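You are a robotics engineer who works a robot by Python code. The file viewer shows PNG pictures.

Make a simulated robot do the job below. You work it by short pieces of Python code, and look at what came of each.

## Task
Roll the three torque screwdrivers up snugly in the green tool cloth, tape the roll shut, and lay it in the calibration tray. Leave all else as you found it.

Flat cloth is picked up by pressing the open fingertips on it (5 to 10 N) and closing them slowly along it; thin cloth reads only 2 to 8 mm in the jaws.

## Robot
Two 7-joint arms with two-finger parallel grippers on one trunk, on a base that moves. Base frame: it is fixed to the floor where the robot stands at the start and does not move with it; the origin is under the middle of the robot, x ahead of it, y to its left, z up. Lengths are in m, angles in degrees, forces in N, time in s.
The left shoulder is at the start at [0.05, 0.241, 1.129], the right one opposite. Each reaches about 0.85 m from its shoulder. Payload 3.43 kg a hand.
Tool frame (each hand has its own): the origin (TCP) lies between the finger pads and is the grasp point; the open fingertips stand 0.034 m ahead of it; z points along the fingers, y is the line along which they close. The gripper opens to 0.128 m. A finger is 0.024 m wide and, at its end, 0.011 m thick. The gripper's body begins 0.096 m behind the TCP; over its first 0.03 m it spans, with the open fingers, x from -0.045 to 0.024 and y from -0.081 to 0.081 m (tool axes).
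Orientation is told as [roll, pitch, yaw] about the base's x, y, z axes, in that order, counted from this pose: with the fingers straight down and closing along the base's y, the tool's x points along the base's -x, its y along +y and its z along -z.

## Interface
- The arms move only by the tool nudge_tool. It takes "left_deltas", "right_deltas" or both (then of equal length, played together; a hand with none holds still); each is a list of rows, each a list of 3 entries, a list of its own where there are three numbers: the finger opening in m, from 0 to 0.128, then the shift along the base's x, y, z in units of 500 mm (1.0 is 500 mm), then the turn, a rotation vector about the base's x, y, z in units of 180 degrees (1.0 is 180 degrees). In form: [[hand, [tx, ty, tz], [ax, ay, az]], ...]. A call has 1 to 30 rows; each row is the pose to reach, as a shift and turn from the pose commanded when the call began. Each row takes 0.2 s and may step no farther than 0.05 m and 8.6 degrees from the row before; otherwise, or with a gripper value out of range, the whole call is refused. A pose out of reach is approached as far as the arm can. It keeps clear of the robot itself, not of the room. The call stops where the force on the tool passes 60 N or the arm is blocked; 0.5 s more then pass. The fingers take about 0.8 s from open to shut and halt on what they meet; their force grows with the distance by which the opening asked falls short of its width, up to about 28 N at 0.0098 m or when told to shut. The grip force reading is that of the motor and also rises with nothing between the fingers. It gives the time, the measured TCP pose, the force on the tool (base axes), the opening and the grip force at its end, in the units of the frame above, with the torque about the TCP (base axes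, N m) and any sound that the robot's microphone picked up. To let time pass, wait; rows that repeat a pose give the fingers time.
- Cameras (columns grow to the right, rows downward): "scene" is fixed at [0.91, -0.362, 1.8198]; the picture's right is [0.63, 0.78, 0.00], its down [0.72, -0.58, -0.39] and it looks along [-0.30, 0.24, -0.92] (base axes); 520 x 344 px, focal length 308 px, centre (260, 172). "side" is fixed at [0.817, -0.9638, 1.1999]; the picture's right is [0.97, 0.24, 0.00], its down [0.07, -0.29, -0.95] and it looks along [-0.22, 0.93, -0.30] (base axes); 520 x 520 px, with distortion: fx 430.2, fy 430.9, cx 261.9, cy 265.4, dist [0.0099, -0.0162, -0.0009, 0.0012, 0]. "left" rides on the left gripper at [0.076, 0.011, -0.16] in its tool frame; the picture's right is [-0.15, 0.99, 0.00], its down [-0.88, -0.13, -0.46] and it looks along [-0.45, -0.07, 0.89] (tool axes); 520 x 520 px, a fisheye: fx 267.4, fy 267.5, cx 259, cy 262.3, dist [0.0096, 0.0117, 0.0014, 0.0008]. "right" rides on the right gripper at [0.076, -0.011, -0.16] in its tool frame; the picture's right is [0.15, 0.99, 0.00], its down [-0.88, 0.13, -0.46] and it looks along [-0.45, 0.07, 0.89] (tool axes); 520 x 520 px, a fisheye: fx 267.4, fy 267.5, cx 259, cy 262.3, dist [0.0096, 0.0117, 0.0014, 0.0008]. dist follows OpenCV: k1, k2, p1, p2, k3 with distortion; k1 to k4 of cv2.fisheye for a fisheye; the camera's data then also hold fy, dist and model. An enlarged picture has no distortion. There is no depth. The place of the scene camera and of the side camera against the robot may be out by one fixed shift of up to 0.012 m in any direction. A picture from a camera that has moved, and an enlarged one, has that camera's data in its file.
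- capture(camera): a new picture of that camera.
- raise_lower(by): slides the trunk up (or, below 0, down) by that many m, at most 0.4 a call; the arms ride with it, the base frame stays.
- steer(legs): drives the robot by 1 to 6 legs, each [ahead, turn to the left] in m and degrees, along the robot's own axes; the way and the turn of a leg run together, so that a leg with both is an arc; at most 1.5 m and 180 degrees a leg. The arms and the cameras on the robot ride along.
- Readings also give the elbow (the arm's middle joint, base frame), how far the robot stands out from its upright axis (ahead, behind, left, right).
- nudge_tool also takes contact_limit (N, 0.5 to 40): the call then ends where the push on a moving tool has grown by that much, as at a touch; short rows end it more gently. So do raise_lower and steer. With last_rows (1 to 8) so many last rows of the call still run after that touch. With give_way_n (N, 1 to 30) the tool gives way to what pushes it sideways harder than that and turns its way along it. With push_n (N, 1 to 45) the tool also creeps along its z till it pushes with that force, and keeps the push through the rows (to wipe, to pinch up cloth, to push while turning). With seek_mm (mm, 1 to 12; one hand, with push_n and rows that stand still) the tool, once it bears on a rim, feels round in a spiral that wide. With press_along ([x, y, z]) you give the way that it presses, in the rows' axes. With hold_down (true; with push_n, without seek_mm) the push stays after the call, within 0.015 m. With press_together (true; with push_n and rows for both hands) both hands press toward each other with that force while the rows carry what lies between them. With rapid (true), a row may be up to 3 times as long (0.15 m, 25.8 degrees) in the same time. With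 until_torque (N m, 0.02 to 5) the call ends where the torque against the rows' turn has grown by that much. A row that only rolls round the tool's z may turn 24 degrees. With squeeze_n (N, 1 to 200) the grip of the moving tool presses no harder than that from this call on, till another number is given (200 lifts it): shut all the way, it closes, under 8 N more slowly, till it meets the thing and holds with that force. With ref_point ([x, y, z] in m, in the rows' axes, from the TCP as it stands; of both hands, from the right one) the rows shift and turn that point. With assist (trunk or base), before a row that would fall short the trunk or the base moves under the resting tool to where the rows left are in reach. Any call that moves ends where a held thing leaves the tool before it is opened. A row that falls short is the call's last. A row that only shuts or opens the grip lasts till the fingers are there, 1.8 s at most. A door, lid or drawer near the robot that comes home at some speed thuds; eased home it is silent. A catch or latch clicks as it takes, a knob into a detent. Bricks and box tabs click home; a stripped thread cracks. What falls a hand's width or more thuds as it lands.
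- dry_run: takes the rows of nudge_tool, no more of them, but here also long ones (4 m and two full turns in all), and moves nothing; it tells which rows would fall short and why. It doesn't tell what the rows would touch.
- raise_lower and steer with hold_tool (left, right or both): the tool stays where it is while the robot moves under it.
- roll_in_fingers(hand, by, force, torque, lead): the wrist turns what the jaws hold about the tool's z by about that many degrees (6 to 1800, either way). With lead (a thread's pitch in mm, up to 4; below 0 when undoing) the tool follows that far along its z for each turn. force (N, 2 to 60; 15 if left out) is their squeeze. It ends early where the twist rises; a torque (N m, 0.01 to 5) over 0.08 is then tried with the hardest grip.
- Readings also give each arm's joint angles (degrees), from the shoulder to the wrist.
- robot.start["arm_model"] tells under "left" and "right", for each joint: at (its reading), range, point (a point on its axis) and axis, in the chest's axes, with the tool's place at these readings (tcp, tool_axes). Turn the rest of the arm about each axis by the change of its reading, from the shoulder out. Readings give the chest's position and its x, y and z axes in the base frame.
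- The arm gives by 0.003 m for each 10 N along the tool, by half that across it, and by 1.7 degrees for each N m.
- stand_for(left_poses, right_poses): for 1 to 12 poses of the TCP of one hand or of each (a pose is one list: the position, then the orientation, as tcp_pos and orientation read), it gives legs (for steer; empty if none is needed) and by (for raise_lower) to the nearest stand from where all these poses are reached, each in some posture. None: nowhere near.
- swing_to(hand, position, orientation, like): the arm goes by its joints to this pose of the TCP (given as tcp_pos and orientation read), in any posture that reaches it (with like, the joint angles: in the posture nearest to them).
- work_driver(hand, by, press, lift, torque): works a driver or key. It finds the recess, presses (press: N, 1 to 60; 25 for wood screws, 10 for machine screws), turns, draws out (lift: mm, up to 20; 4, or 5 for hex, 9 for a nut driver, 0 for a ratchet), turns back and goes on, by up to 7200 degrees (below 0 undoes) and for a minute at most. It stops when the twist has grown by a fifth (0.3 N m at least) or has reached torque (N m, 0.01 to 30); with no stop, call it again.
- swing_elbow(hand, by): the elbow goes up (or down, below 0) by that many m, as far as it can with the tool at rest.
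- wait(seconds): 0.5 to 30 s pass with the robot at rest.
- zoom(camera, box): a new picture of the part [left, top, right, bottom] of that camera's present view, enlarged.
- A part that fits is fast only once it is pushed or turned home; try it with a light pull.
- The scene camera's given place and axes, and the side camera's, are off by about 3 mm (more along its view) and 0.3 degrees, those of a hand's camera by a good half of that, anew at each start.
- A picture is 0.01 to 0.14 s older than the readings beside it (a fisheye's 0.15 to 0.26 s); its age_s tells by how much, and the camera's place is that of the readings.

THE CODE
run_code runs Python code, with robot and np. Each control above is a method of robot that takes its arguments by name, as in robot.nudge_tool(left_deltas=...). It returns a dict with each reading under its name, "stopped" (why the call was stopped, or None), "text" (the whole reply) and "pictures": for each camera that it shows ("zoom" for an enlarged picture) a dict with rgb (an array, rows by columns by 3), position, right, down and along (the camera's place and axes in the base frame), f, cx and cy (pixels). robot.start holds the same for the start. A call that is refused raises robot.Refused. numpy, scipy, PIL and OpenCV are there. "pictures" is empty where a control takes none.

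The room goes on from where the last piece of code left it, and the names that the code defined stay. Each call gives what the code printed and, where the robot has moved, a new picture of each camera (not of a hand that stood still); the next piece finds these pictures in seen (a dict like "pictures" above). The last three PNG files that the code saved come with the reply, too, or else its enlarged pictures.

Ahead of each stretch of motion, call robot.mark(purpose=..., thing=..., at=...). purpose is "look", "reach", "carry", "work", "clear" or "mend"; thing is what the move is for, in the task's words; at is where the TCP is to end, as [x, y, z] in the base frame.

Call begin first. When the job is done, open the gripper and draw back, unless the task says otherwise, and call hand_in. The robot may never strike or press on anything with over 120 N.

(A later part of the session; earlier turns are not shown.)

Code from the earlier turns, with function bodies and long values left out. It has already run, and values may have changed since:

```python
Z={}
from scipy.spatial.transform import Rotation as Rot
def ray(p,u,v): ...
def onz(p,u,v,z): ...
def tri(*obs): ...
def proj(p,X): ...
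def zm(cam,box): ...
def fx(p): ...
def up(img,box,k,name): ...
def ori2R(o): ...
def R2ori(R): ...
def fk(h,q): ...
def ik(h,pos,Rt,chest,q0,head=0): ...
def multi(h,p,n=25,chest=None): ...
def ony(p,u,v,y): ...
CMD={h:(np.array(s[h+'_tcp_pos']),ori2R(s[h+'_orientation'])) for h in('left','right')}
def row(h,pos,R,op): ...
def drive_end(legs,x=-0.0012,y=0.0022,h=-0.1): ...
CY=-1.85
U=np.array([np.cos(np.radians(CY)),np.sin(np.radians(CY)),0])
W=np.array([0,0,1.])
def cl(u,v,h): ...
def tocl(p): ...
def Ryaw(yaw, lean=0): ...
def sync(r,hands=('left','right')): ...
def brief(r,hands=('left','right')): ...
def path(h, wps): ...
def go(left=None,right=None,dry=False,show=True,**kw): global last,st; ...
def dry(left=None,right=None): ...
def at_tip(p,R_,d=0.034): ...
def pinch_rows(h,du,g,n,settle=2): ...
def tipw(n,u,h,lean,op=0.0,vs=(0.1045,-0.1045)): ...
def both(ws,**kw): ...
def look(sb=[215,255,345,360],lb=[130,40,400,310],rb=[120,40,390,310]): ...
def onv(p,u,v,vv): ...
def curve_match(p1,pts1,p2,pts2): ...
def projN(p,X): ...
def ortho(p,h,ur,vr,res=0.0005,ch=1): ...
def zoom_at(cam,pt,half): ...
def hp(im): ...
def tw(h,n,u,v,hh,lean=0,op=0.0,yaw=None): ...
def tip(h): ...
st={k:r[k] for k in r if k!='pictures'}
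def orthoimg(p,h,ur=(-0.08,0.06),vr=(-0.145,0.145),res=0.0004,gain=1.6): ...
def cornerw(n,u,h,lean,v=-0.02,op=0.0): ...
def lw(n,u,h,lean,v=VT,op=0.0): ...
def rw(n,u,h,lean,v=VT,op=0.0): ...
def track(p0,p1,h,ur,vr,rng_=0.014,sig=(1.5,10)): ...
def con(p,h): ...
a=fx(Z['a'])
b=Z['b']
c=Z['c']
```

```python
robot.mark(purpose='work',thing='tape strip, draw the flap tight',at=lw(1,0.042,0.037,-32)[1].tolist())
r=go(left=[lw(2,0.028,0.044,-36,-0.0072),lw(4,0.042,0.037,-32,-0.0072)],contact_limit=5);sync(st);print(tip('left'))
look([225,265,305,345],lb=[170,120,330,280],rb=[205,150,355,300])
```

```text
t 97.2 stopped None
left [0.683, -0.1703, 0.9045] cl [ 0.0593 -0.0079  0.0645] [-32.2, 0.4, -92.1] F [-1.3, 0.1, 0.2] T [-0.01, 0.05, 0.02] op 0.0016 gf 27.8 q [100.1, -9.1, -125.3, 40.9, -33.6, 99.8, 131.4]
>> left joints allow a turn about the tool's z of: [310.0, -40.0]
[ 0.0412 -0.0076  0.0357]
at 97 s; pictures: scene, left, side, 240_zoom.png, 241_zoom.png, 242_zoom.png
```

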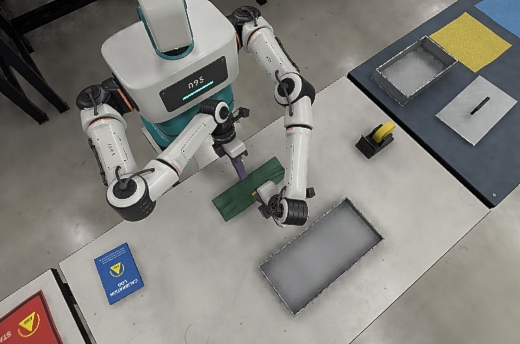

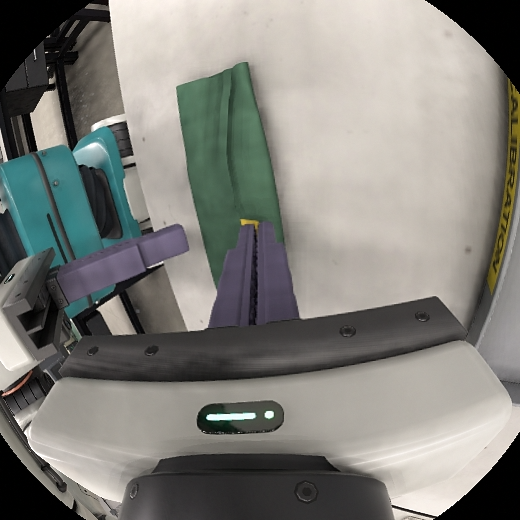

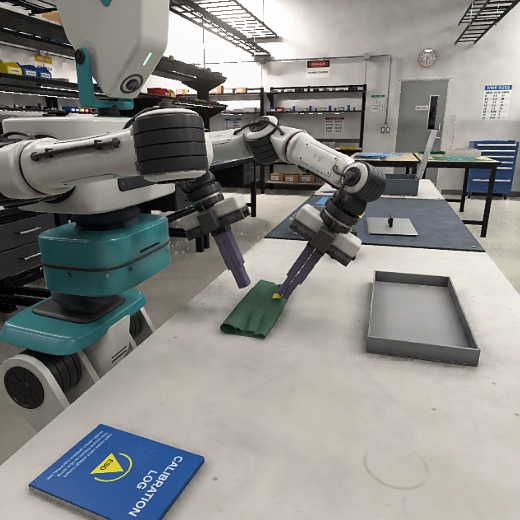

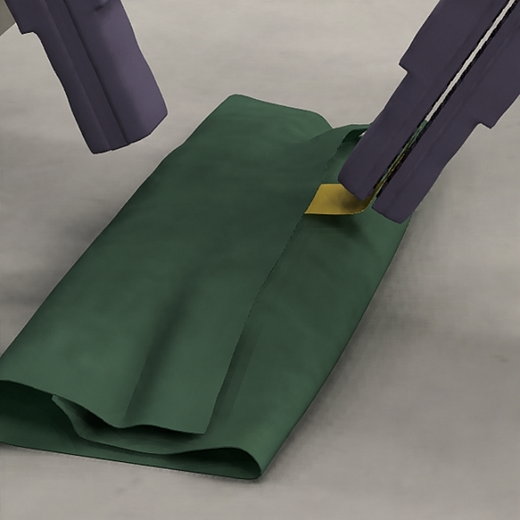

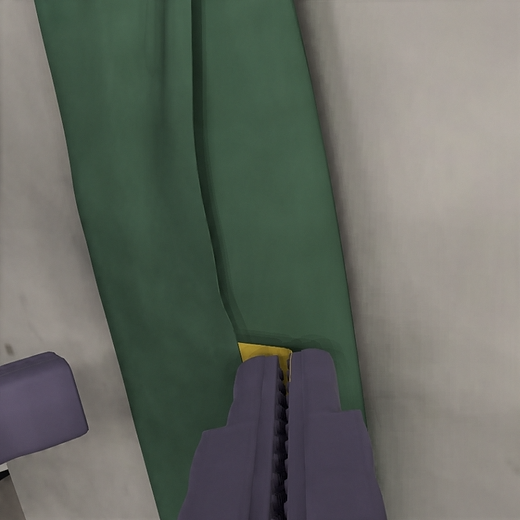

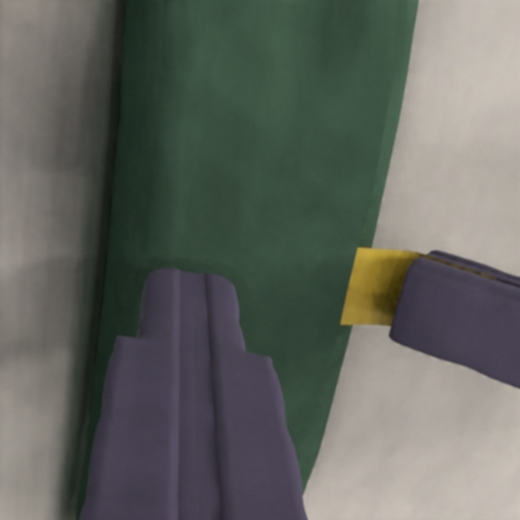

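```python
a=fx(Z['a']);b=Z['b'];c=Z['c']
p1=tocl(tri((b,238,343),(c,358,248))[0]);p2=tocl(tri((a,304,213),(c,341,324))[0]);print('seam at tape',p1,p2,np.linalg.norm(((p1+p2)/2-tip('left'))[[0,2]]))
print('near wall',[tocl(onz(c,u,v,.846))[:2] for u,v in ((76,510),(95,380),(108,250),(117,120),(126,5))])
print('far wall side',[tocl(onz(a,u,v,.85))[:2] for u,v in ((262,472),(305,405),(350,325),(385,265),(408,225))])
print('far wall left',[tocl(onz(b,u,v,.846))[:2] for u,v in ((293,5),(326,160),(348,290),(362,400))])
print('near outline left',[tocl(onz(b,u,v,.862))[:2] for u,v in ((36,5),(75,195),(110,340),(158,515))])
print(np.array([onv(a,u,v,-0.134) for u,v in [(262,468),(207,433),(52,397)]])[:,[0,2]])
Z['e']=zm('side',[210,305,275,345])
```

```text
seam at tape [0.023  0.005  0.0306] [ 0.0235 -0.0189  0.031 ] 0.018585878340967667
near wall [array([-0.0437, -0.094 ]), array([-0.0422, -0.0463]), array([-0.0426, -0.0053]), array([-0.0441,  0.0301]), array([-0.0449,  0.0575])]
far wall side [array([ 0.045 , -0.1482]), array([ 0.0461, -0.1062]), array([ 0.0457, -0.0504]), array([ 0.0457, -0.0034]), array([0.0456, 0.0307])]
far wall left [array([0.0399, 0.0852]), array([0.0441, 0.0488]), array([0.0463, 0.0137]), array([ 0.0468, -0.0202])]
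near outline left [array([-0.0325,  0.0975]), array([-0.0366,  0.0474]), array([-0.0379,  0.0008]), array([-0.0368, -0.0677])]
[[ 0.0412  0.0037]
 [ 0.0259  0.012 ]
 [-0.0181  0.0171]]
at 97 s; pictures: 244_zoom.png
```

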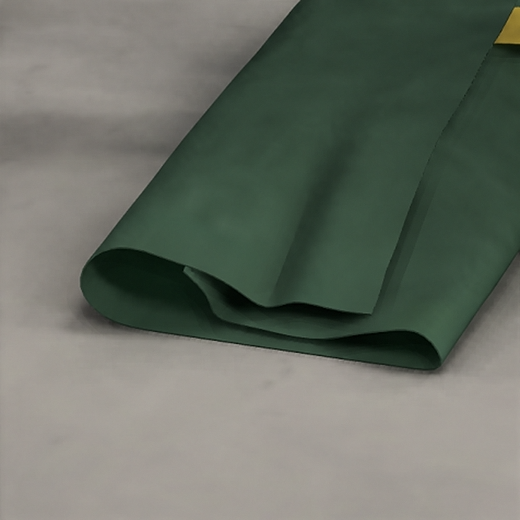

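```python
def Rside(side,lean=0): return Rot.from_rotvec(U*np.radians(side)).as_matrix()@Ryaw(-90+CY,lean)
def rs(n,u,v,h,side,lean=0,op=0.0,edge=True):
    # (u,v,h): the lowest edge of the fingertips
    R_=Rside(side,lean);a_=np.radians(side)
    p=cl(u,v+0.012*np.cos(a_),h+0.012*np.sin(a_)) if edge else cl(u,v,h)
    return (n,at_tip(p,R_),R_,op)
wl=[lw(3,0.022,0.048,-30,-0.0075),lw(4,0.022,0.048,-30,-0.0075),lw(5,-0.005,0.059,-22,-0.0075)]
wr=[rs(4,-0.040,-0.06,0.055,22,18),rs(5,0.005,-0.07,0.05,46,4),rs(3,0.022,-0.042,0.040,48)]
go(left=wl,right=wr,dry=True)
go(left=wl+[lw(3,-0.005,0.059,-22),lw(8,-0.062,0.072,-28)],right=wr+[rs(3,0.022,-0.024,0.027,48)],dry=True)
```

```text
left 12 max step 0.0113 1.6
right 12 max step 0.0166 5.7
every row is in reach
left 23 max step 0.0115 1.6
right 23 max step 0.0166 5.7
every row is in reach
at 97 s; pictures: scene, side
```

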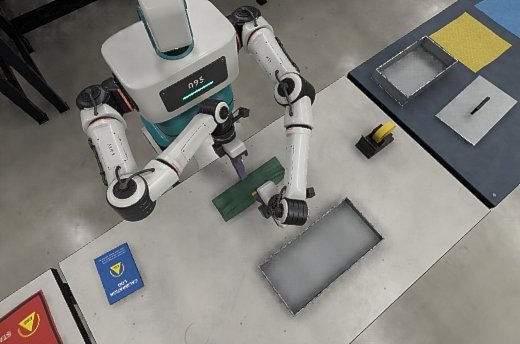

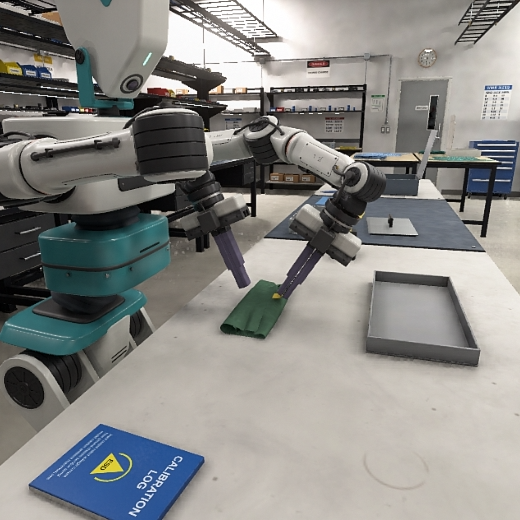

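```python
robot.mark(purpose='mend',thing='green tool cloth, take the slack out of the inner layer',at=wr[-1][1].tolist())
wl=[lw(6,0.020,0.050,-29,-0.0075),lw(6,-0.003,0.059,-22,-0.0075)]
r=go(left=wl,right=wr);sync(st);print(tip('left'),tip('right'))
look([215,255,305,345],lb=[170,120,350,300],rb=[180,120,350,290])
```

```text
t 100.1 stopped None
left [0.6333, -0.168, 0.9319] cl [ 0.0095 -0.0072  0.0919] [-21.7, 0.0, -92.0] F [0.4, -0.9, 0.3] T [0.0, 0.03, 0.02] op 0.0016 gf 27.7 q [115.3, 1.1, -123.2, 75.7, -35.9, 80.2, 145.0]
right [0.6451, -0.2183, 0.9118] cl [ 0.023  -0.0571  0.0718] [0.4, 47.9, -91.5] F [0.6, 0.5, -0.5] T [0.0, 0.01, -0.03] op 0.0 gf 22.0 q [75.3, 53.3, -82.8, 112.4, -69.5, 49.9, -43.3]
>> left joints allow a turn about the tool's z of: [330.0, -40.0]
>> right joints allow a turn about the tool's z of: [270.0, -130.0]
[-0.003  -0.0072  0.0603] [ 0.023  -0.0319  0.049 ]
at 100 s; pictures: scene, right, left, side, 249_zoom.png, 250_zoom.png, 251_zoom.png
```

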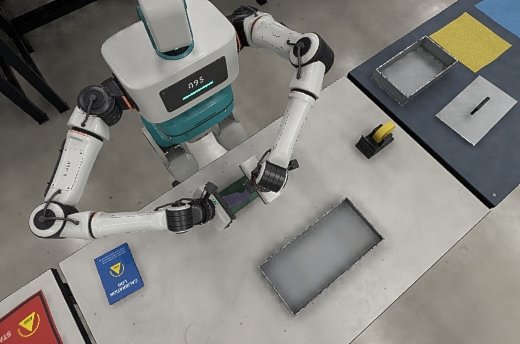

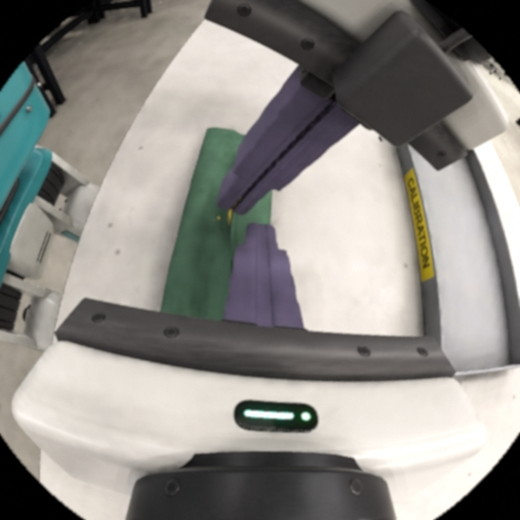

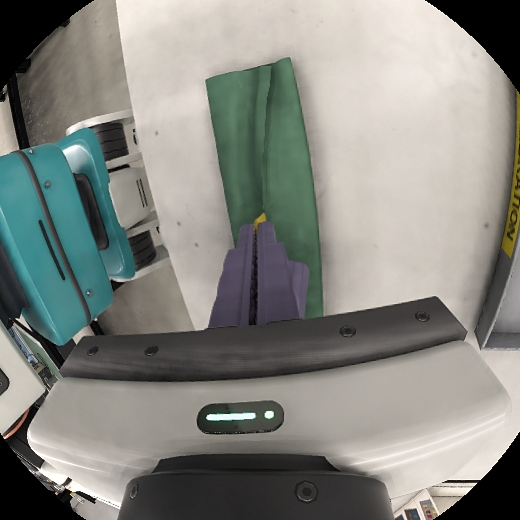

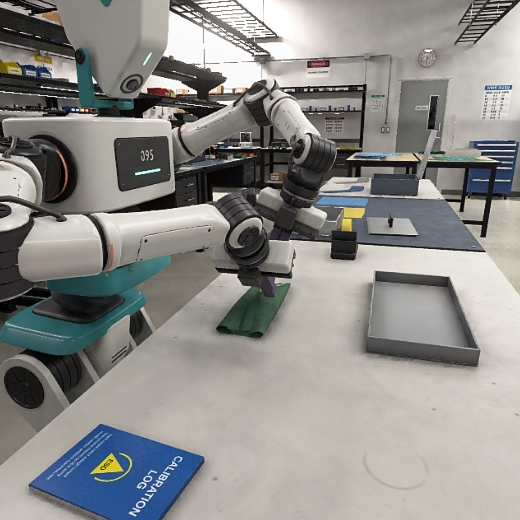

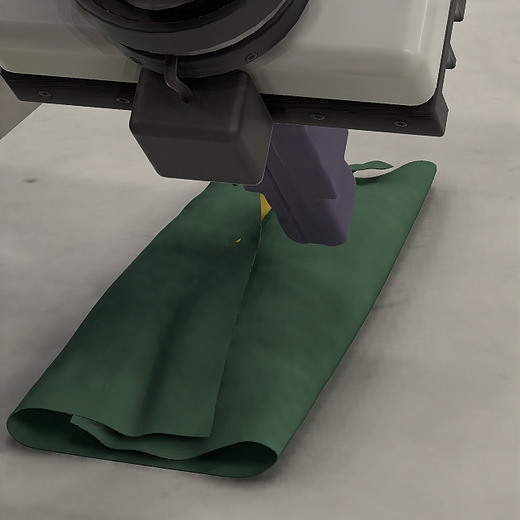

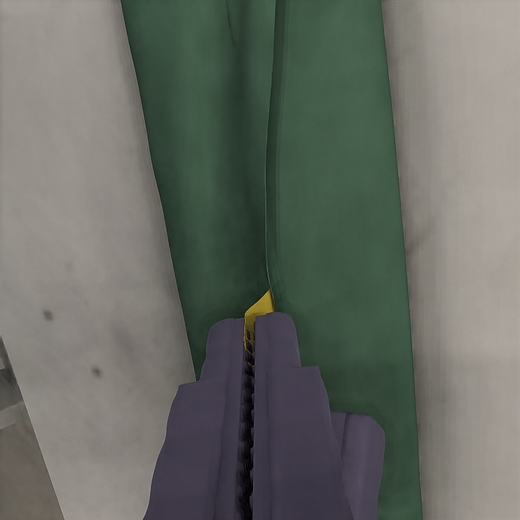

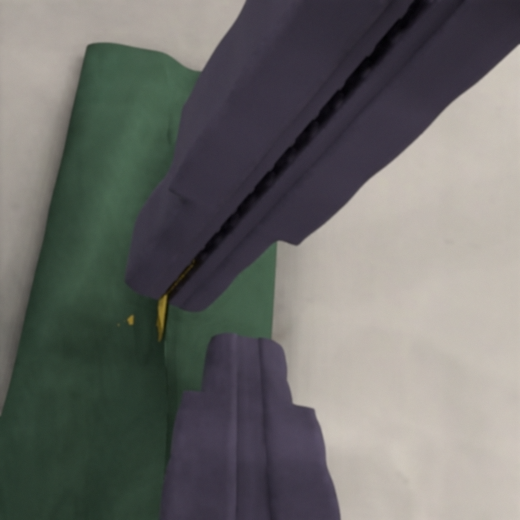

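```python
a=fx(Z['a']);b=Z['b'];c=Z['c']
print('seam -v',tocl(tri((a,261,226),(c,160,343))[0]),'seam +v',onv(b,270,289,0.005))
print('speck',tocl(tri((a,238,241),(c,119,324))[0]))
print('far wall side',[tocl(onz(a,u,v,.85))[:2] for u,v in ((300,420),(350,335),(395,255))])
print('far wall left',[tocl(onz(b,u,v,.848))[:2] for u,v in ((382,5),(398,180),(410,330),(423,510))])
print('far wall right',[tocl(onz(c,u,v,.853))[:2] for u,v in ((277,250),(273,330))])
print('near wall right',[tocl(onz(c,u,v,.853))[:2] for u,v in ((5,400),(35,270),(60,170))])
print('near outline left',[tocl(onz(b,u,v,.856))[:2] for u,v in ((122,5),(155,180),(195,370))])
```

```text
seam -v [-0.0007 -0.0194  0.0364] seam +v [-0.0049  0.005   0.0369]
speck [-0.0141 -0.008   0.025 ]
far wall side [array([ 0.0378, -0.1101]), array([ 0.0373, -0.0428]), array([0.0361, 0.031 ])]
far wall left [array([0.0311, 0.0805]), array([0.0331, 0.0309]), array([ 0.0345, -0.0211]), array([ 0.0361, -0.0999])]
far wall right [array([0.0353, 0.0386]), array([0.0365, 0.0043])]
near wall right [array([-0.05  , -0.0361]), array([-0.0502,  0.0147]), array([-0.0497,  0.0597])]
near outline left [array([-0.0506,  0.0942]), array([-0.052 ,  0.0401]), array([-0.0519, -0.0348])]
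at 100 s; pictures: none, as the robot has not moved
```

```python
r=go(right=[rs(2,0.0225,-0.028,0.032,48),rs(4,0.0225,-0.026,0.021,48)],contact_limit=6);sync(st,('left',));print(tip('left'),tip('right'))
look([215,255,305,345],lb=[170,120,350,300],rb=[180,120,350,290])
```

```text
t 101.7 stopped None
right [0.6445, -0.2055, 0.8956] cl [ 0.0219 -0.0443  0.0556] [0.0, 48.3, -92.0] F [0.3, -1.6, 5.4] T [0.07, 0.04, 0.01] op 0.0 gf 22.1 q [75.8, 51.3, -86.6, 111.9, -70.4, 46.2, -43.0]
>> right joints allow a turn about the tool's z of: [270.0, -130.0]
[-0.0032 -0.0072  0.0601] [ 0.0225 -0.018   0.0299]
at 102 s; pictures: scene, right, side, 254_zoom.png, 255_zoom.png, 256_zoom.png
```

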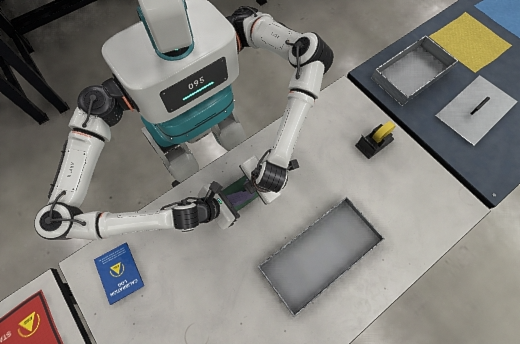

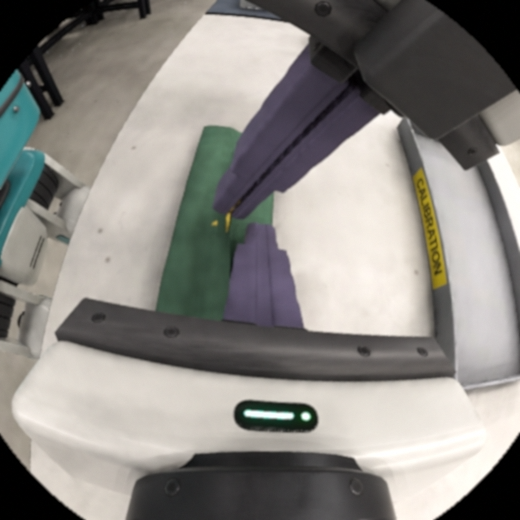

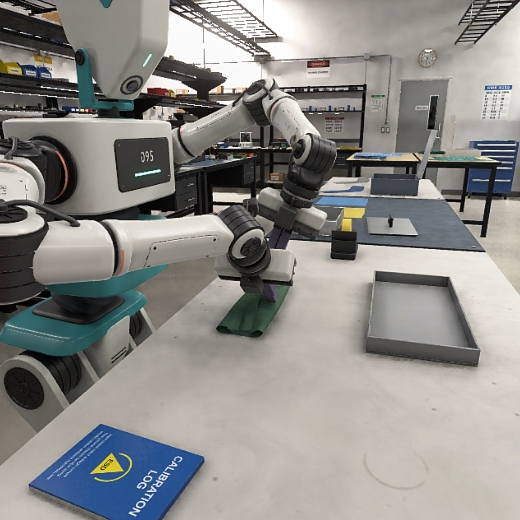

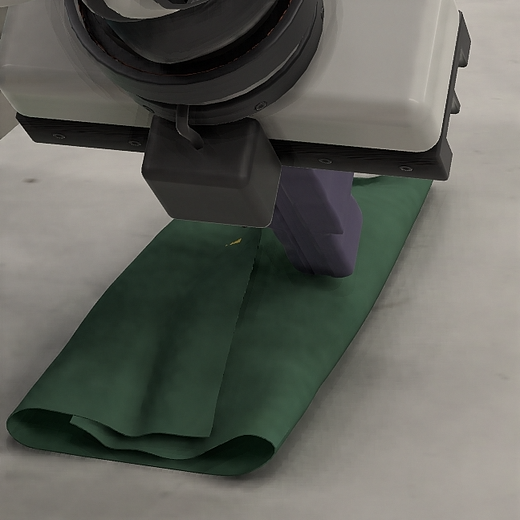

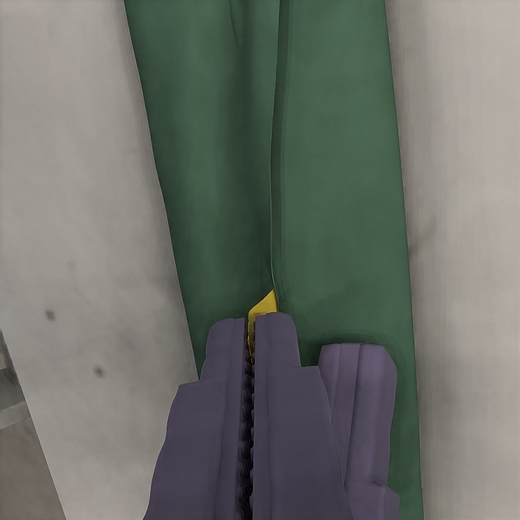

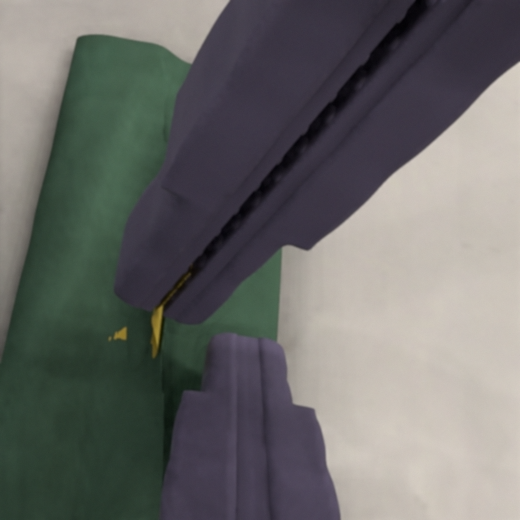

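```python
r=go(left=[lw(5,-0.028,0.063,-24,-0.0075)],contact_limit=4);sync(st,('left',));print(tip('left'),r['right_contact_force'])
look([205,265,295,345],lb=[180,130,360,310],rb=[170,140,320,290])
```

```text
t 103.1 stopped None
left [0.6094, -0.1676, 0.9347] cl [-0.0144 -0.0076  0.0947] [-23.6, 0.1, -91.5] F [0.6, 0.8, -0.4] T [-0.01, 0.01, 0.0] op 0.0016 gf 28.4 q [117.1, 1.9, -123.4, 80.3, -33.5, 78.8, 146.9]
>> left joints allow a turn about the tool's z of: [340.0, -40.0]
[-0.028  -0.0076  0.0635] [1.3, -0.9, 4.3]
at 103 s; pictures: scene, left, side, 259_zoom.png, 260_zoom.png, 261_zoom.png
```

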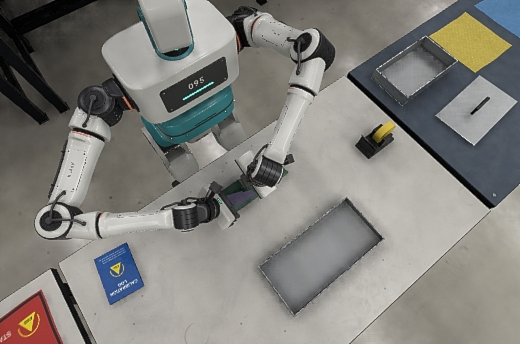

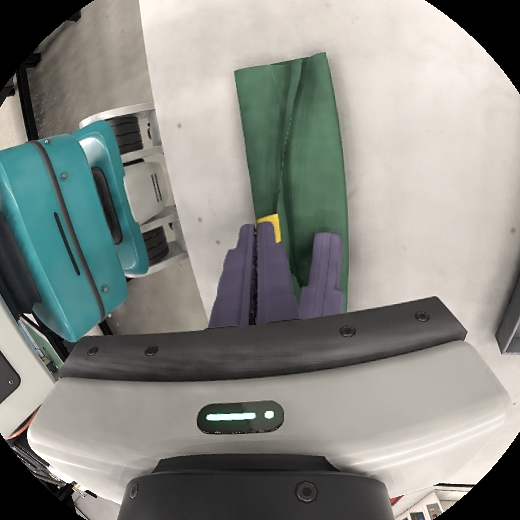

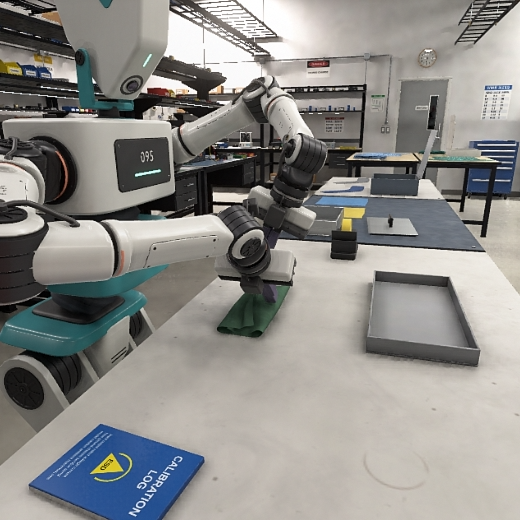

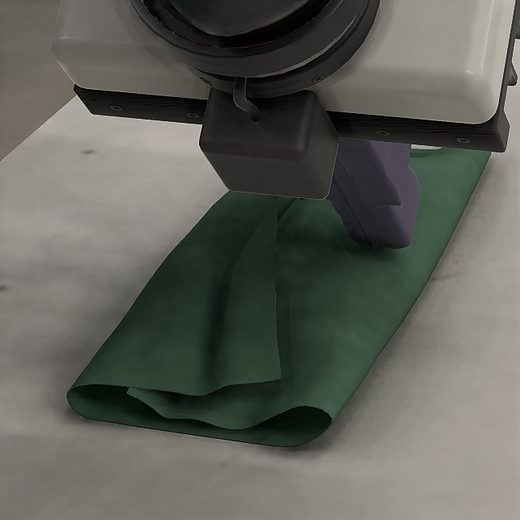

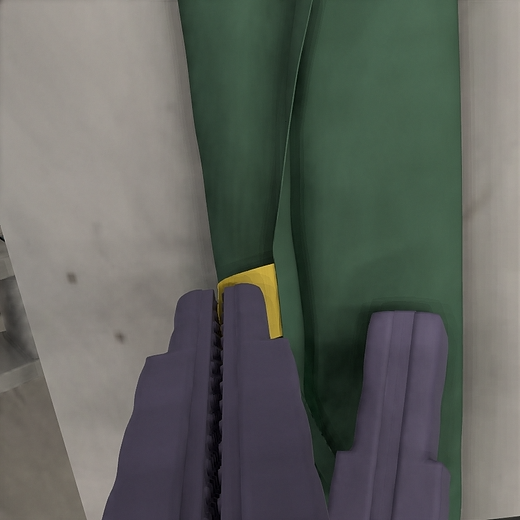

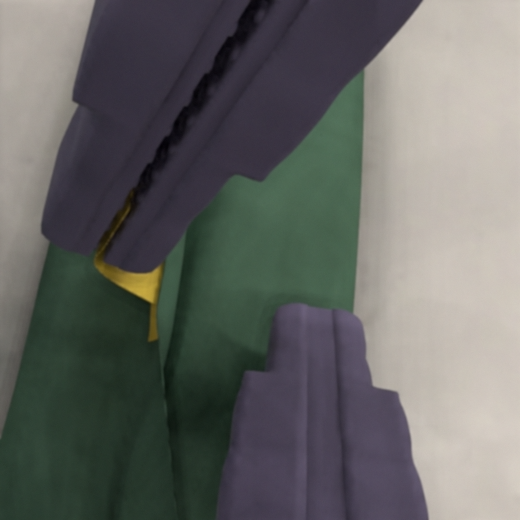

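```python
b=Z['b'];c=Z['c']
print('fold +v',tocl(tri((b,274,263),(c,163,266))[0]),tri((b,274,263),(c,163,266))[1],'fold -v',tocl(tri((b,283,337),(c,157,303))[0]),tri((b,283,337),(c,157,303))[1])
print('low -v',onv(c,154,341,-0.0195))
Z['b2']=zm('left',[250,180,330,260]);Z['c2']=zm('right',[185,195,255,265]);Z['d']=zm('scene',[225,165,275,210])
```

```text
fold +v [-0.0187  0.0009  0.0338] [0.0028, 0.0028] fold -v [-0.0145 -0.0186  0.0485] [0.001, 0.001]
low -v [-0.0154 -0.0195  0.0299]
at 103 s; pictures: 263_zoom.png, 264_zoom.png, 265_zoom.png
```

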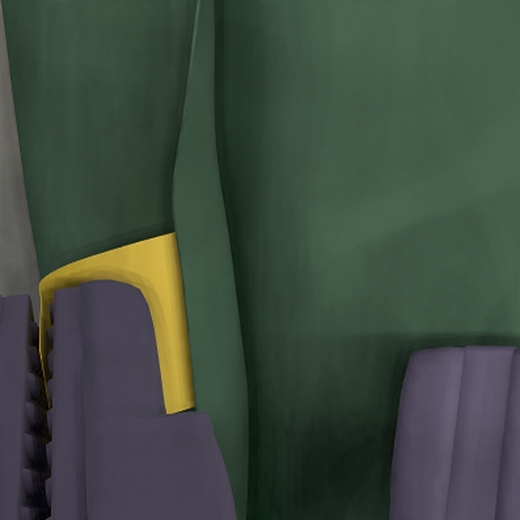

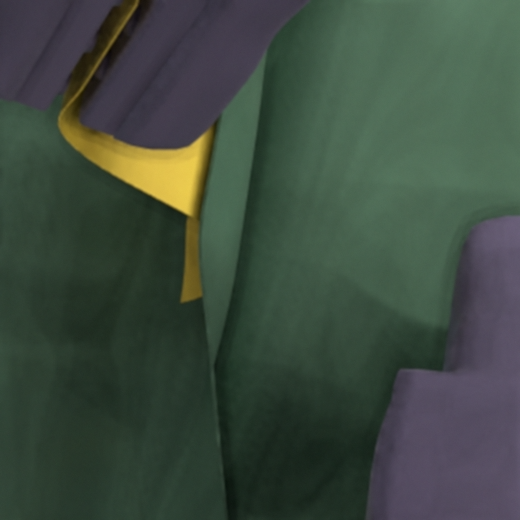

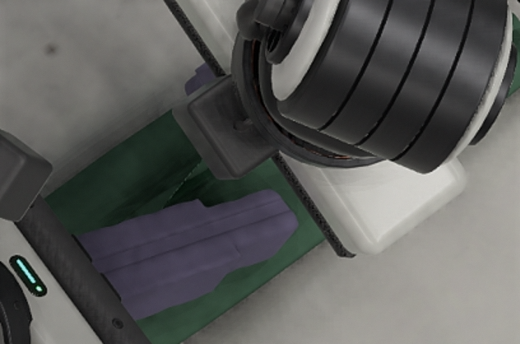

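```python
r=go(left=[lw(6,-0.058,0.076,-26,-0.0075)],contact_limit=4);sync(st,('left',));print(tip('left'),r['right_contact_force'])
look([195,265,295,345],lb=[190,130,380,320],rb=[140,140,320,320])
```

```text
t 105.1 stopped None
left [0.5816, -0.1647, 0.947] cl [-0.0422 -0.0056  0.107 ] [-25.8, -0.1, -91.5] F [0.0, 0.5, -0.1] T [0.0, 0.02, -0.03] op 0.0016 gf 28.1 q [119.1, 3.7, -121.9, 85.6, -31.4, 78.5, 149.3]
>> left joints allow a turn about the tool's z of: [340.0, -40.0]
[-0.057  -0.0057  0.0764] [0.5, -0.8, 4.3]
at 106 s; pictures: scene, left, side, 267_zoom.png, 268_zoom.png, 269_zoom.png
```

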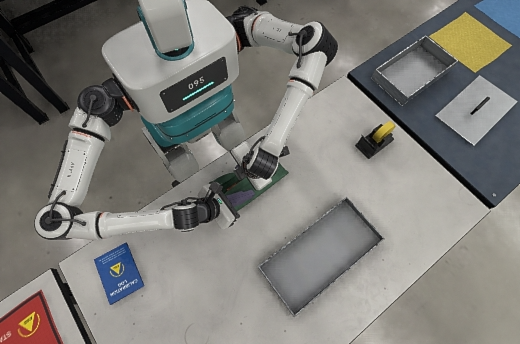

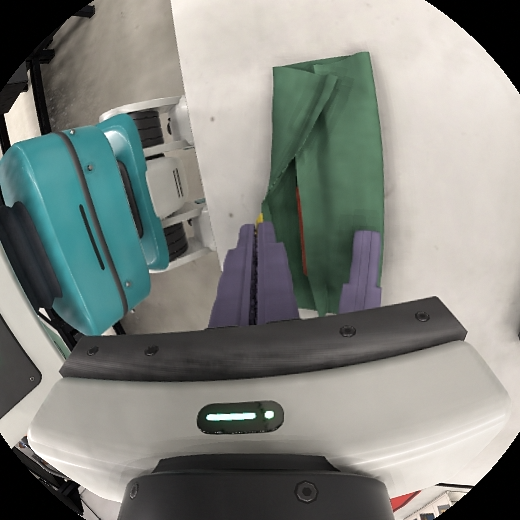

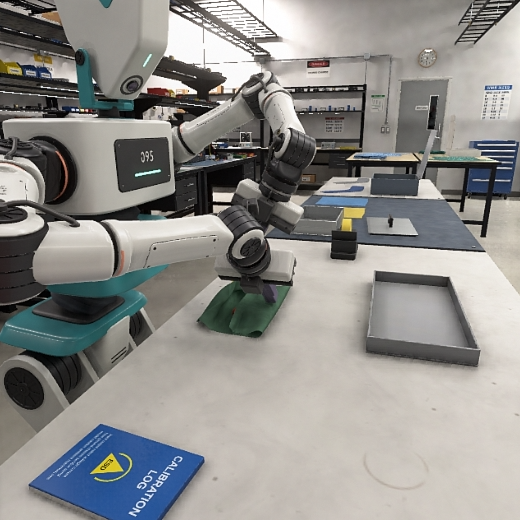

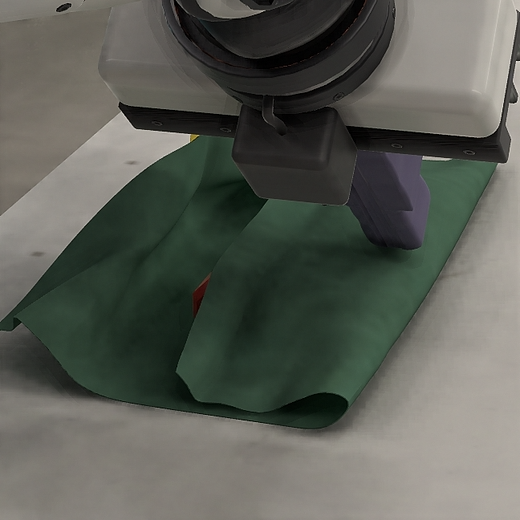

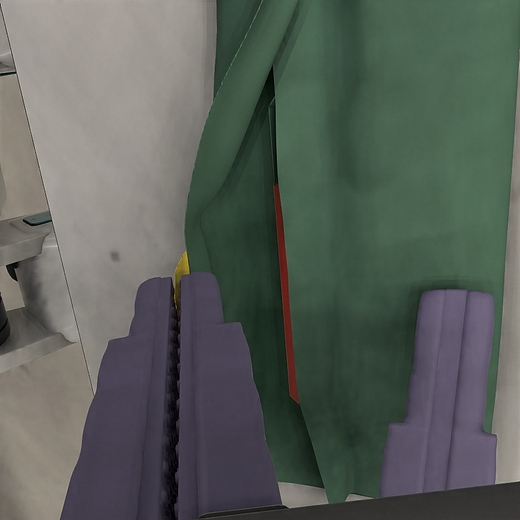

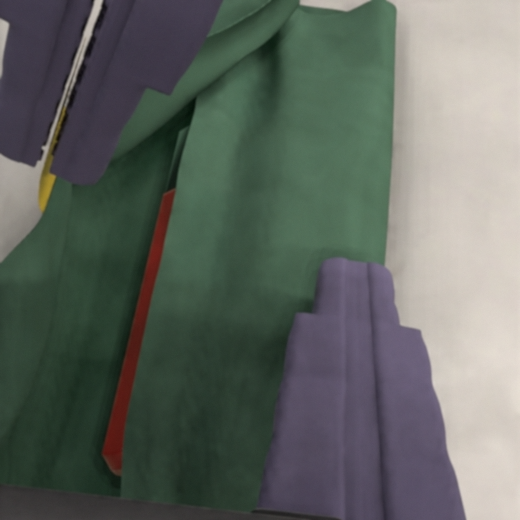

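```python
a=fx(Z['a']);b=Z['b'];c=Z['c']
print('red handle end',tocl(tri((b,274,185),(c,164,193))[0]),tri((b,274,185),(c,164,193))[1])
print('flap1 edge left',[tocl(onz(b,u,v,.866))[:2] for u,v in ((275,90),(279,185),(290,290),(301,402))])
print('flap1 edge right',[tocl(onz(c,u,v,.866))[:2] for u,v in ((195,100),(176,188),(150,315),(122,470))])
print('flap1 edge side',[tocl(onz(a,u,v,.866))[:2] for u,v in ((268,200),(240,238),(212,275),(195,318))])
print('red side left',[tocl(onz(b,u,v,.8615))[:2] for u,v in ((274,185),(289,395))])
print('red side right',[tocl(onz(c,u,v,.85))[:2] for u,v in ((164,193),(104,450))], onv(a,193,292,-0.075),onv(a,192,315,-0.075))
print('far wall right',[tocl(onz(c,u,v,.853))[:2] for u,v in ((392,100),(385,255))],'left',[tocl(onz(b,u,v,.85))[:2] for u,v in ((519,60),(508,220),(497,420))])
print('far wall side',[tocl(onz(a,u,v,.85))[:2] for u,v in ((375,365),(420,290),(470,210))])
print('tape/flap2',tocl(tri((b,187,250),(c,55,178))[0]))
print(np.array([onv(a,u,v,-0.134) for u,v in [(348,408),(320,429),(100,396),(20,318),(177,372),(200,400),(260,411),(330,394)]])[:,[0,2]])
```

```text
red handle end [-0.0427  0.0185  0.019 ] [0.001, 0.001]
flap1 edge left [array([-0.0384,  0.0513]), array([-0.0394,  0.0201]), array([-0.0381, -0.0198]), array([-0.0367, -0.0697])]
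flap1 edge right [array([-0.0366,  0.0527]), array([-0.0364,  0.0162]), array([-0.0357, -0.0297]), array([-0.0339, -0.077 ])]
flap1 edge side [array([-0.0356,  0.0025]), array([-0.034 , -0.0384]), array([-0.0328, -0.0751]), array([-0.0263, -0.1127])]
red side left [array([-0.0429,  0.0191]), array([-0.0434, -0.0697])]
red side right [array([-0.044 ,  0.0241]), array([-0.0442, -0.0687])] [-0.0403 -0.075   0.0183] [-0.0409 -0.075   0.009 ]
far wall right [array([0.033 , 0.0781]), array([0.0354, 0.0099])] left [array([0.0333, 0.0505]), array([0.0343, 0.0014]), array([ 0.0368, -0.078 ])]
far wall side [array([ 0.0356, -0.1001]), array([ 0.0353, -0.0324]), array([0.0357, 0.053 ])]
tape/flap2 [-0.0682  0.0022  0.0442]
[[ 0.0352  0.0096]
 [ 0.0253  0.0005]
 [-0.0542  0.0024]
 [-0.083   0.0284]
 [-0.0256  0.0152]
 [-0.0175  0.0057]
 [ 0.0041  0.0044]
 [ 0.0289  0.014 ]]
at 106 s; pictures: none, as the robot has not moved
```

```python
robot.mark(purpose='work',thing='green tool cloth, draw the inner layer tight',at=(CMD['right'][0]-U*0.018).tolist())
r=go(right=[(6,CMD['right'][0]-U*0.018+W*0.0004,None,0.0)],contact_limit=6);sync(st,('left',));print(tip('right'))
look([195,265,295,345],lb=[190,130,380,320],rb=[140,140,320,320])
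```

```text
t 107.3 stopped None
right [0.6286, -0.2036, 0.8962] cl [ 0.006  -0.0429  0.0562] [0.2, 48.5, -91.8] F [1.7, 0.5, 4.8] T [0.05, -0.05, -0.04] op 0.0 gf 21.9 q [75.7, 53.0, -87.2, 115.8, -72.6, 44.6, -40.3]
>> right joints allow a turn about the tool's z of: [270.0, -130.0]
[ 0.0045 -0.018   0.0303]
at 107 s; pictures: scene, right, side, 272_zoom.png, 273_zoom.png, 274_zoom.png
```

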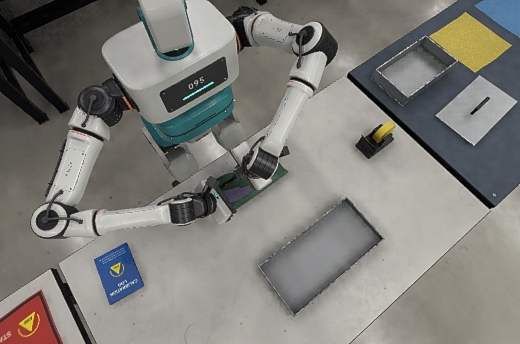

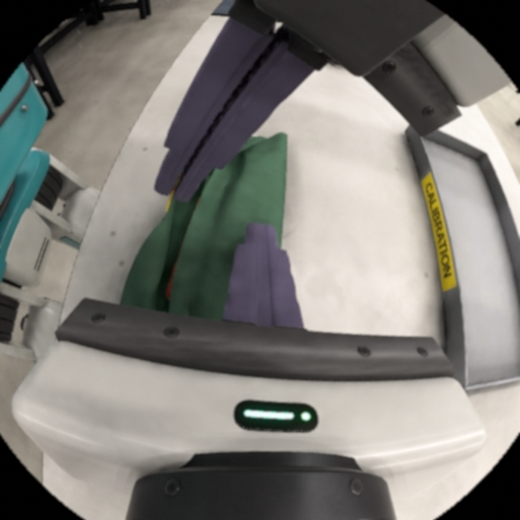

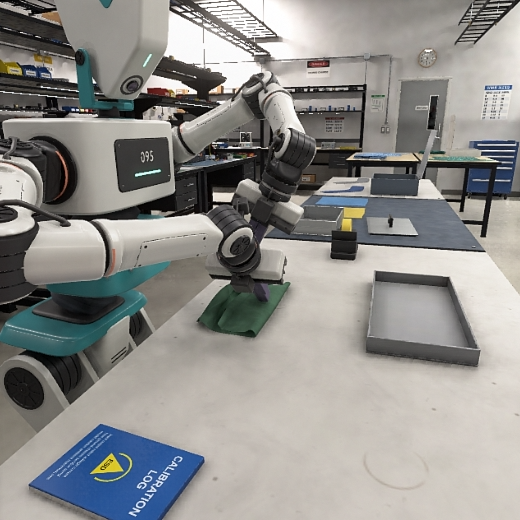

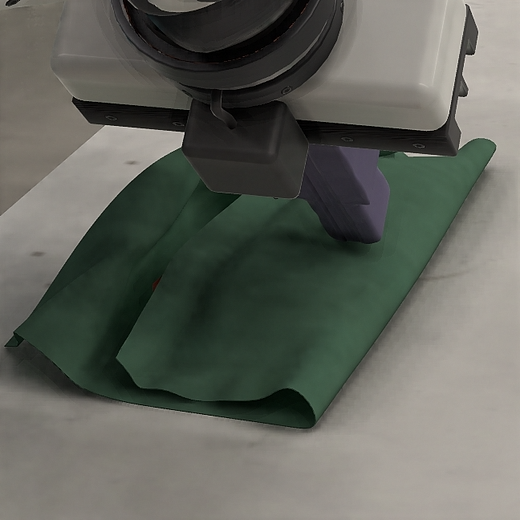

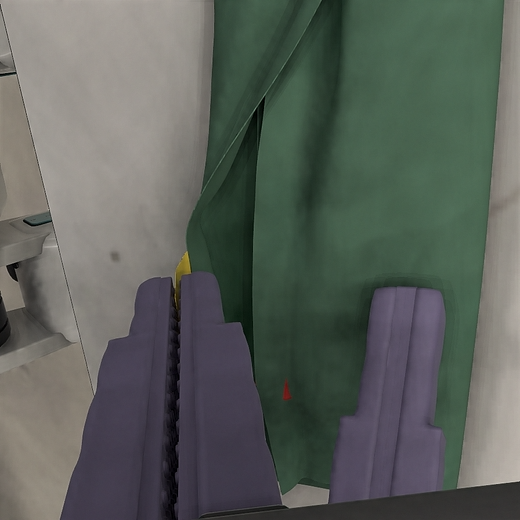

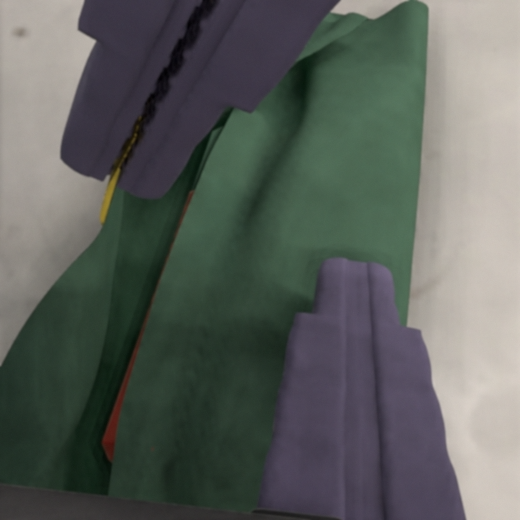

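```python
a=fx(Z['a']);b=Z['b'];c=Z['c']
print('flap1 edge left',[tocl(onz(b,u,v,.863))[:2] for u,v in ((264,100),(256,190),(252,290),(256,380))])
print('flap1 edge right',[tocl(onz(c,u,v,.863))[:2] for u,v in ((207,155),(192,195),(150,310),(115,460))])
print('flap1 edge side',[tocl(onz(a,u,v,.863))[:2] for u,v in ((240,196),(200,228),(170,257),(150,298))])
print('red side right',[tocl(onz(c,u,v,.85))[:2] for u,v in ((190,192),(104,440))])
print('far wall right',[tocl(onz(c,u,v,.853))[:2] for u,v in ((423,100),(412,255))],'left',[tocl(onz(b,u,v,.85))[:2] for u,v in ((500,60),(489,220),(466,420))])
print('far wall side',[tocl(onz(a,u,v,.85))[:2] for u,v in ((355,365),(402,290),(455,210))])
print('red speck',tocl(onz(b,286,393,.864)))
```

```text
flap1 edge left [array([-0.0434,  0.0483]), array([-0.0492,  0.018 ]), array([-0.0546, -0.0215]), array([-0.0569, -0.0629])]
flap1 edge right [array([-0.0451,  0.0334]), array([-0.0472,  0.0168]), array([-0.0524, -0.0262]), array([-0.0527, -0.0732])]
flap1 edge side [array([-0.0502,  0.011 ]), array([-0.0545, -0.0259]), array([-0.0559, -0.0564]), array([-0.0499, -0.0943])]
red side right [array([-0.0509,  0.0265]), array([-0.0604, -0.0651])]
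far wall right [array([0.0292, 0.0809]), array([0.0291, 0.012 ])] left [array([0.0283, 0.0511]), array([0.0287, 0.0016]), array([ 0.0259, -0.0795])]
far wall side [array([ 0.0288, -0.1019]), array([ 0.0287, -0.0342]), array([0.0298, 0.0514])]
red speck [-0.0435 -0.0672  0.024 ]
at 107 s; pictures: none, as the robot has not moved
```

```python
sync(st)
robot.mark(purpose='work',thing='green tool cloth, close the outer flap tightly by the tape',at=lw(1,0.026,0.053,-34)[1].tolist())
wr=[rs(1,0.006,-0.031,0.033,48),rs(4,0.035,-0.075,0.065,48)]
wl=[lw(1,-0.057,0.078,-26,-0.006),lw(3,-0.044,0.092,-28,-0.007),lw(3,-0.016,0.087,-31,-0.007),lw(3,0.009,0.072,-33,-0.007),lw(3,0.026,0.053,-34,-0.007)]
r=go(left=wl,right=wr);sync(st);print(tip('left'),tip('right'))
look([200,265,300,345],lb=[170,40,370,320],rb=[130,110,330,320])
```

```text
t 110.3 stopped None
left [0.6689, -0.1692, 0.9194] cl [ 0.0452 -0.0072  0.0794] [-34.2, 0.0, -92.0] F [-1.1, 0.1, -0.4] T [0.03, -0.05, -0.01] op 0.0016 gf 27.5 q [102.6, -7.2, -124.2, 45.7, -31.5, 100.0, 133.4]
right [0.6539, -0.2562, 0.9357] cl [ 0.033  -0.0947  0.0957] [-0.6, 47.8, -92.4] F [0.5, 0.6, -0.6] T [0.01, 0.01, 0.0] op 0.0 gf 22.1 q [78.3, 57.8, -81.6, 110.5, -62.4, 55.2, -48.4]
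>> left joints allow a turn about the tool's z of: [310.0, -40.0]
>> right joints allow a turn about the tool's z of: [260.0, -130.0]
[ 0.026  -0.0072  0.0513] [ 0.0329 -0.0695  0.0729]
at 110 s; pictures: scene, right, left, side, 277_zoom.png, 278_zoom.png, 279_zoom.png
```

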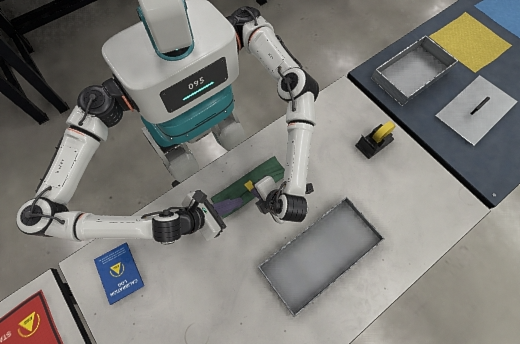

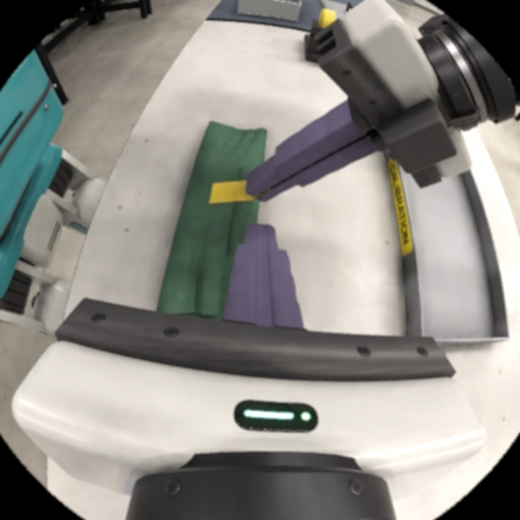

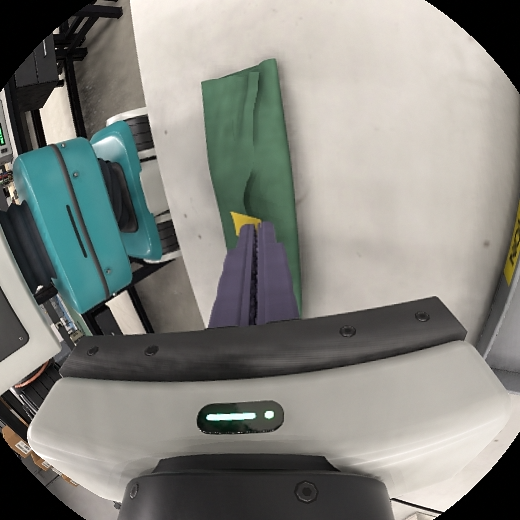

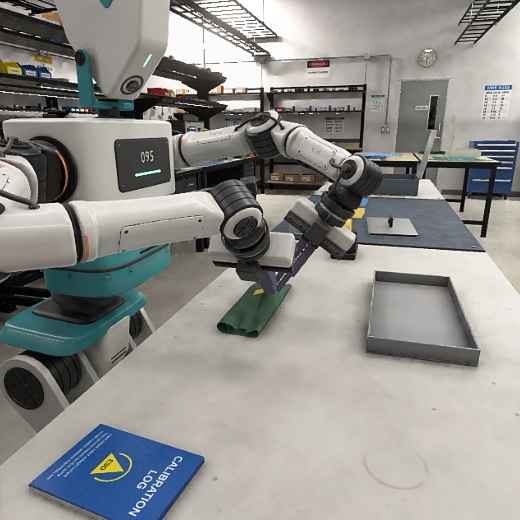

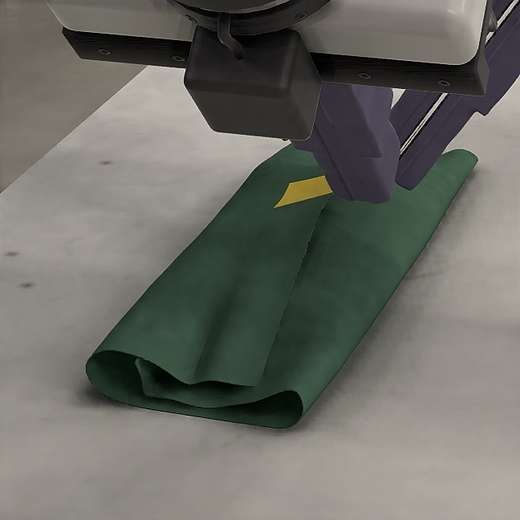

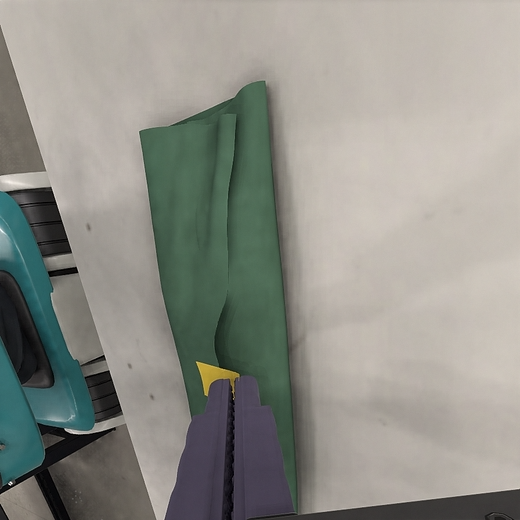

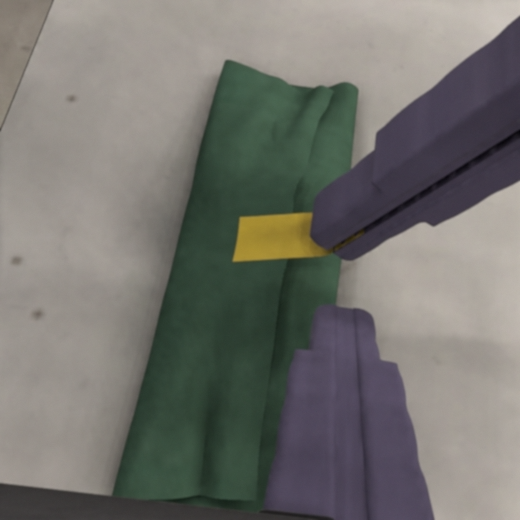

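```python
a=fx(Z['a']);b=Z['b'];c=Z['c']
print('tape end +v',tocl(tri((b,195,361),(c,240,216))[0]),'-v',tocl(tri((a,274,207),(c,233,262))[0]))
print('seam at tape +v',onv(b,217,366,0.005),'-v',onv(c,288,259,-0.019))
print('near wall right',[tocl(onz(c,u,v,.853))[:2] for u,v in ((116,490),(150,350),(176,255),(195,170))])
print('far wall right',[tocl(onz(c,u,v,.853))[:2] for u,v in ((354,150),(338,290))],'left',[tocl(onz(b,u,v,.848))[:2] for u,v in ((275,200),(284,300),(290,380),(296,500))])
print('near outline left',[tocl(onz(b,u,v,.862))[:2] for u,v in ((152,220),(163,300),(180,360),(190,415))])
print('far wall side',[tocl(onz(a,u,v,.85))[:2] for u,v in ((335,378),(385,305),(435,225))])
print(np.array([onv(a,u,v,-0.134) for u,v in [(303,410),(257,385),(136,360),(86,368)]])[:,[0,2]])
```

```text
tape end +v [-0.0161  0.0066  0.0334] -v [-0.0163 -0.0177  0.0327]
seam at tape +v [0.0052 0.005  0.0368] -v [ 0.0093 -0.019   0.0434]
near wall right [array([-0.0502, -0.1248]), array([-0.05  , -0.0589]), array([-0.0484, -0.006 ]), array([-0.0489,  0.0479])]
far wall right [array([0.0348, 0.078 ]), array([ 0.0345, -0.0132])] left [array([0.0382, 0.0845]), array([0.0384, 0.0357]), array([ 0.0377, -0.0122]), array([ 0.0339, -0.107 ])]
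near outline left [array([-0.0364,  0.0875]), array([-0.0422,  0.0425]), array([-0.0389,  0.0023]), array([-0.0412, -0.0403])]
far wall side [array([ 0.0336, -0.1114]), array([ 0.0354, -0.0468]), array([0.0358, 0.0359])]
[[ 0.0285  0.008 ]
 [ 0.0124  0.0152]
 [-0.0309  0.019 ]
 [-0.0494  0.0136]]
at 110 s; pictures: none, as the robot has not moved
```

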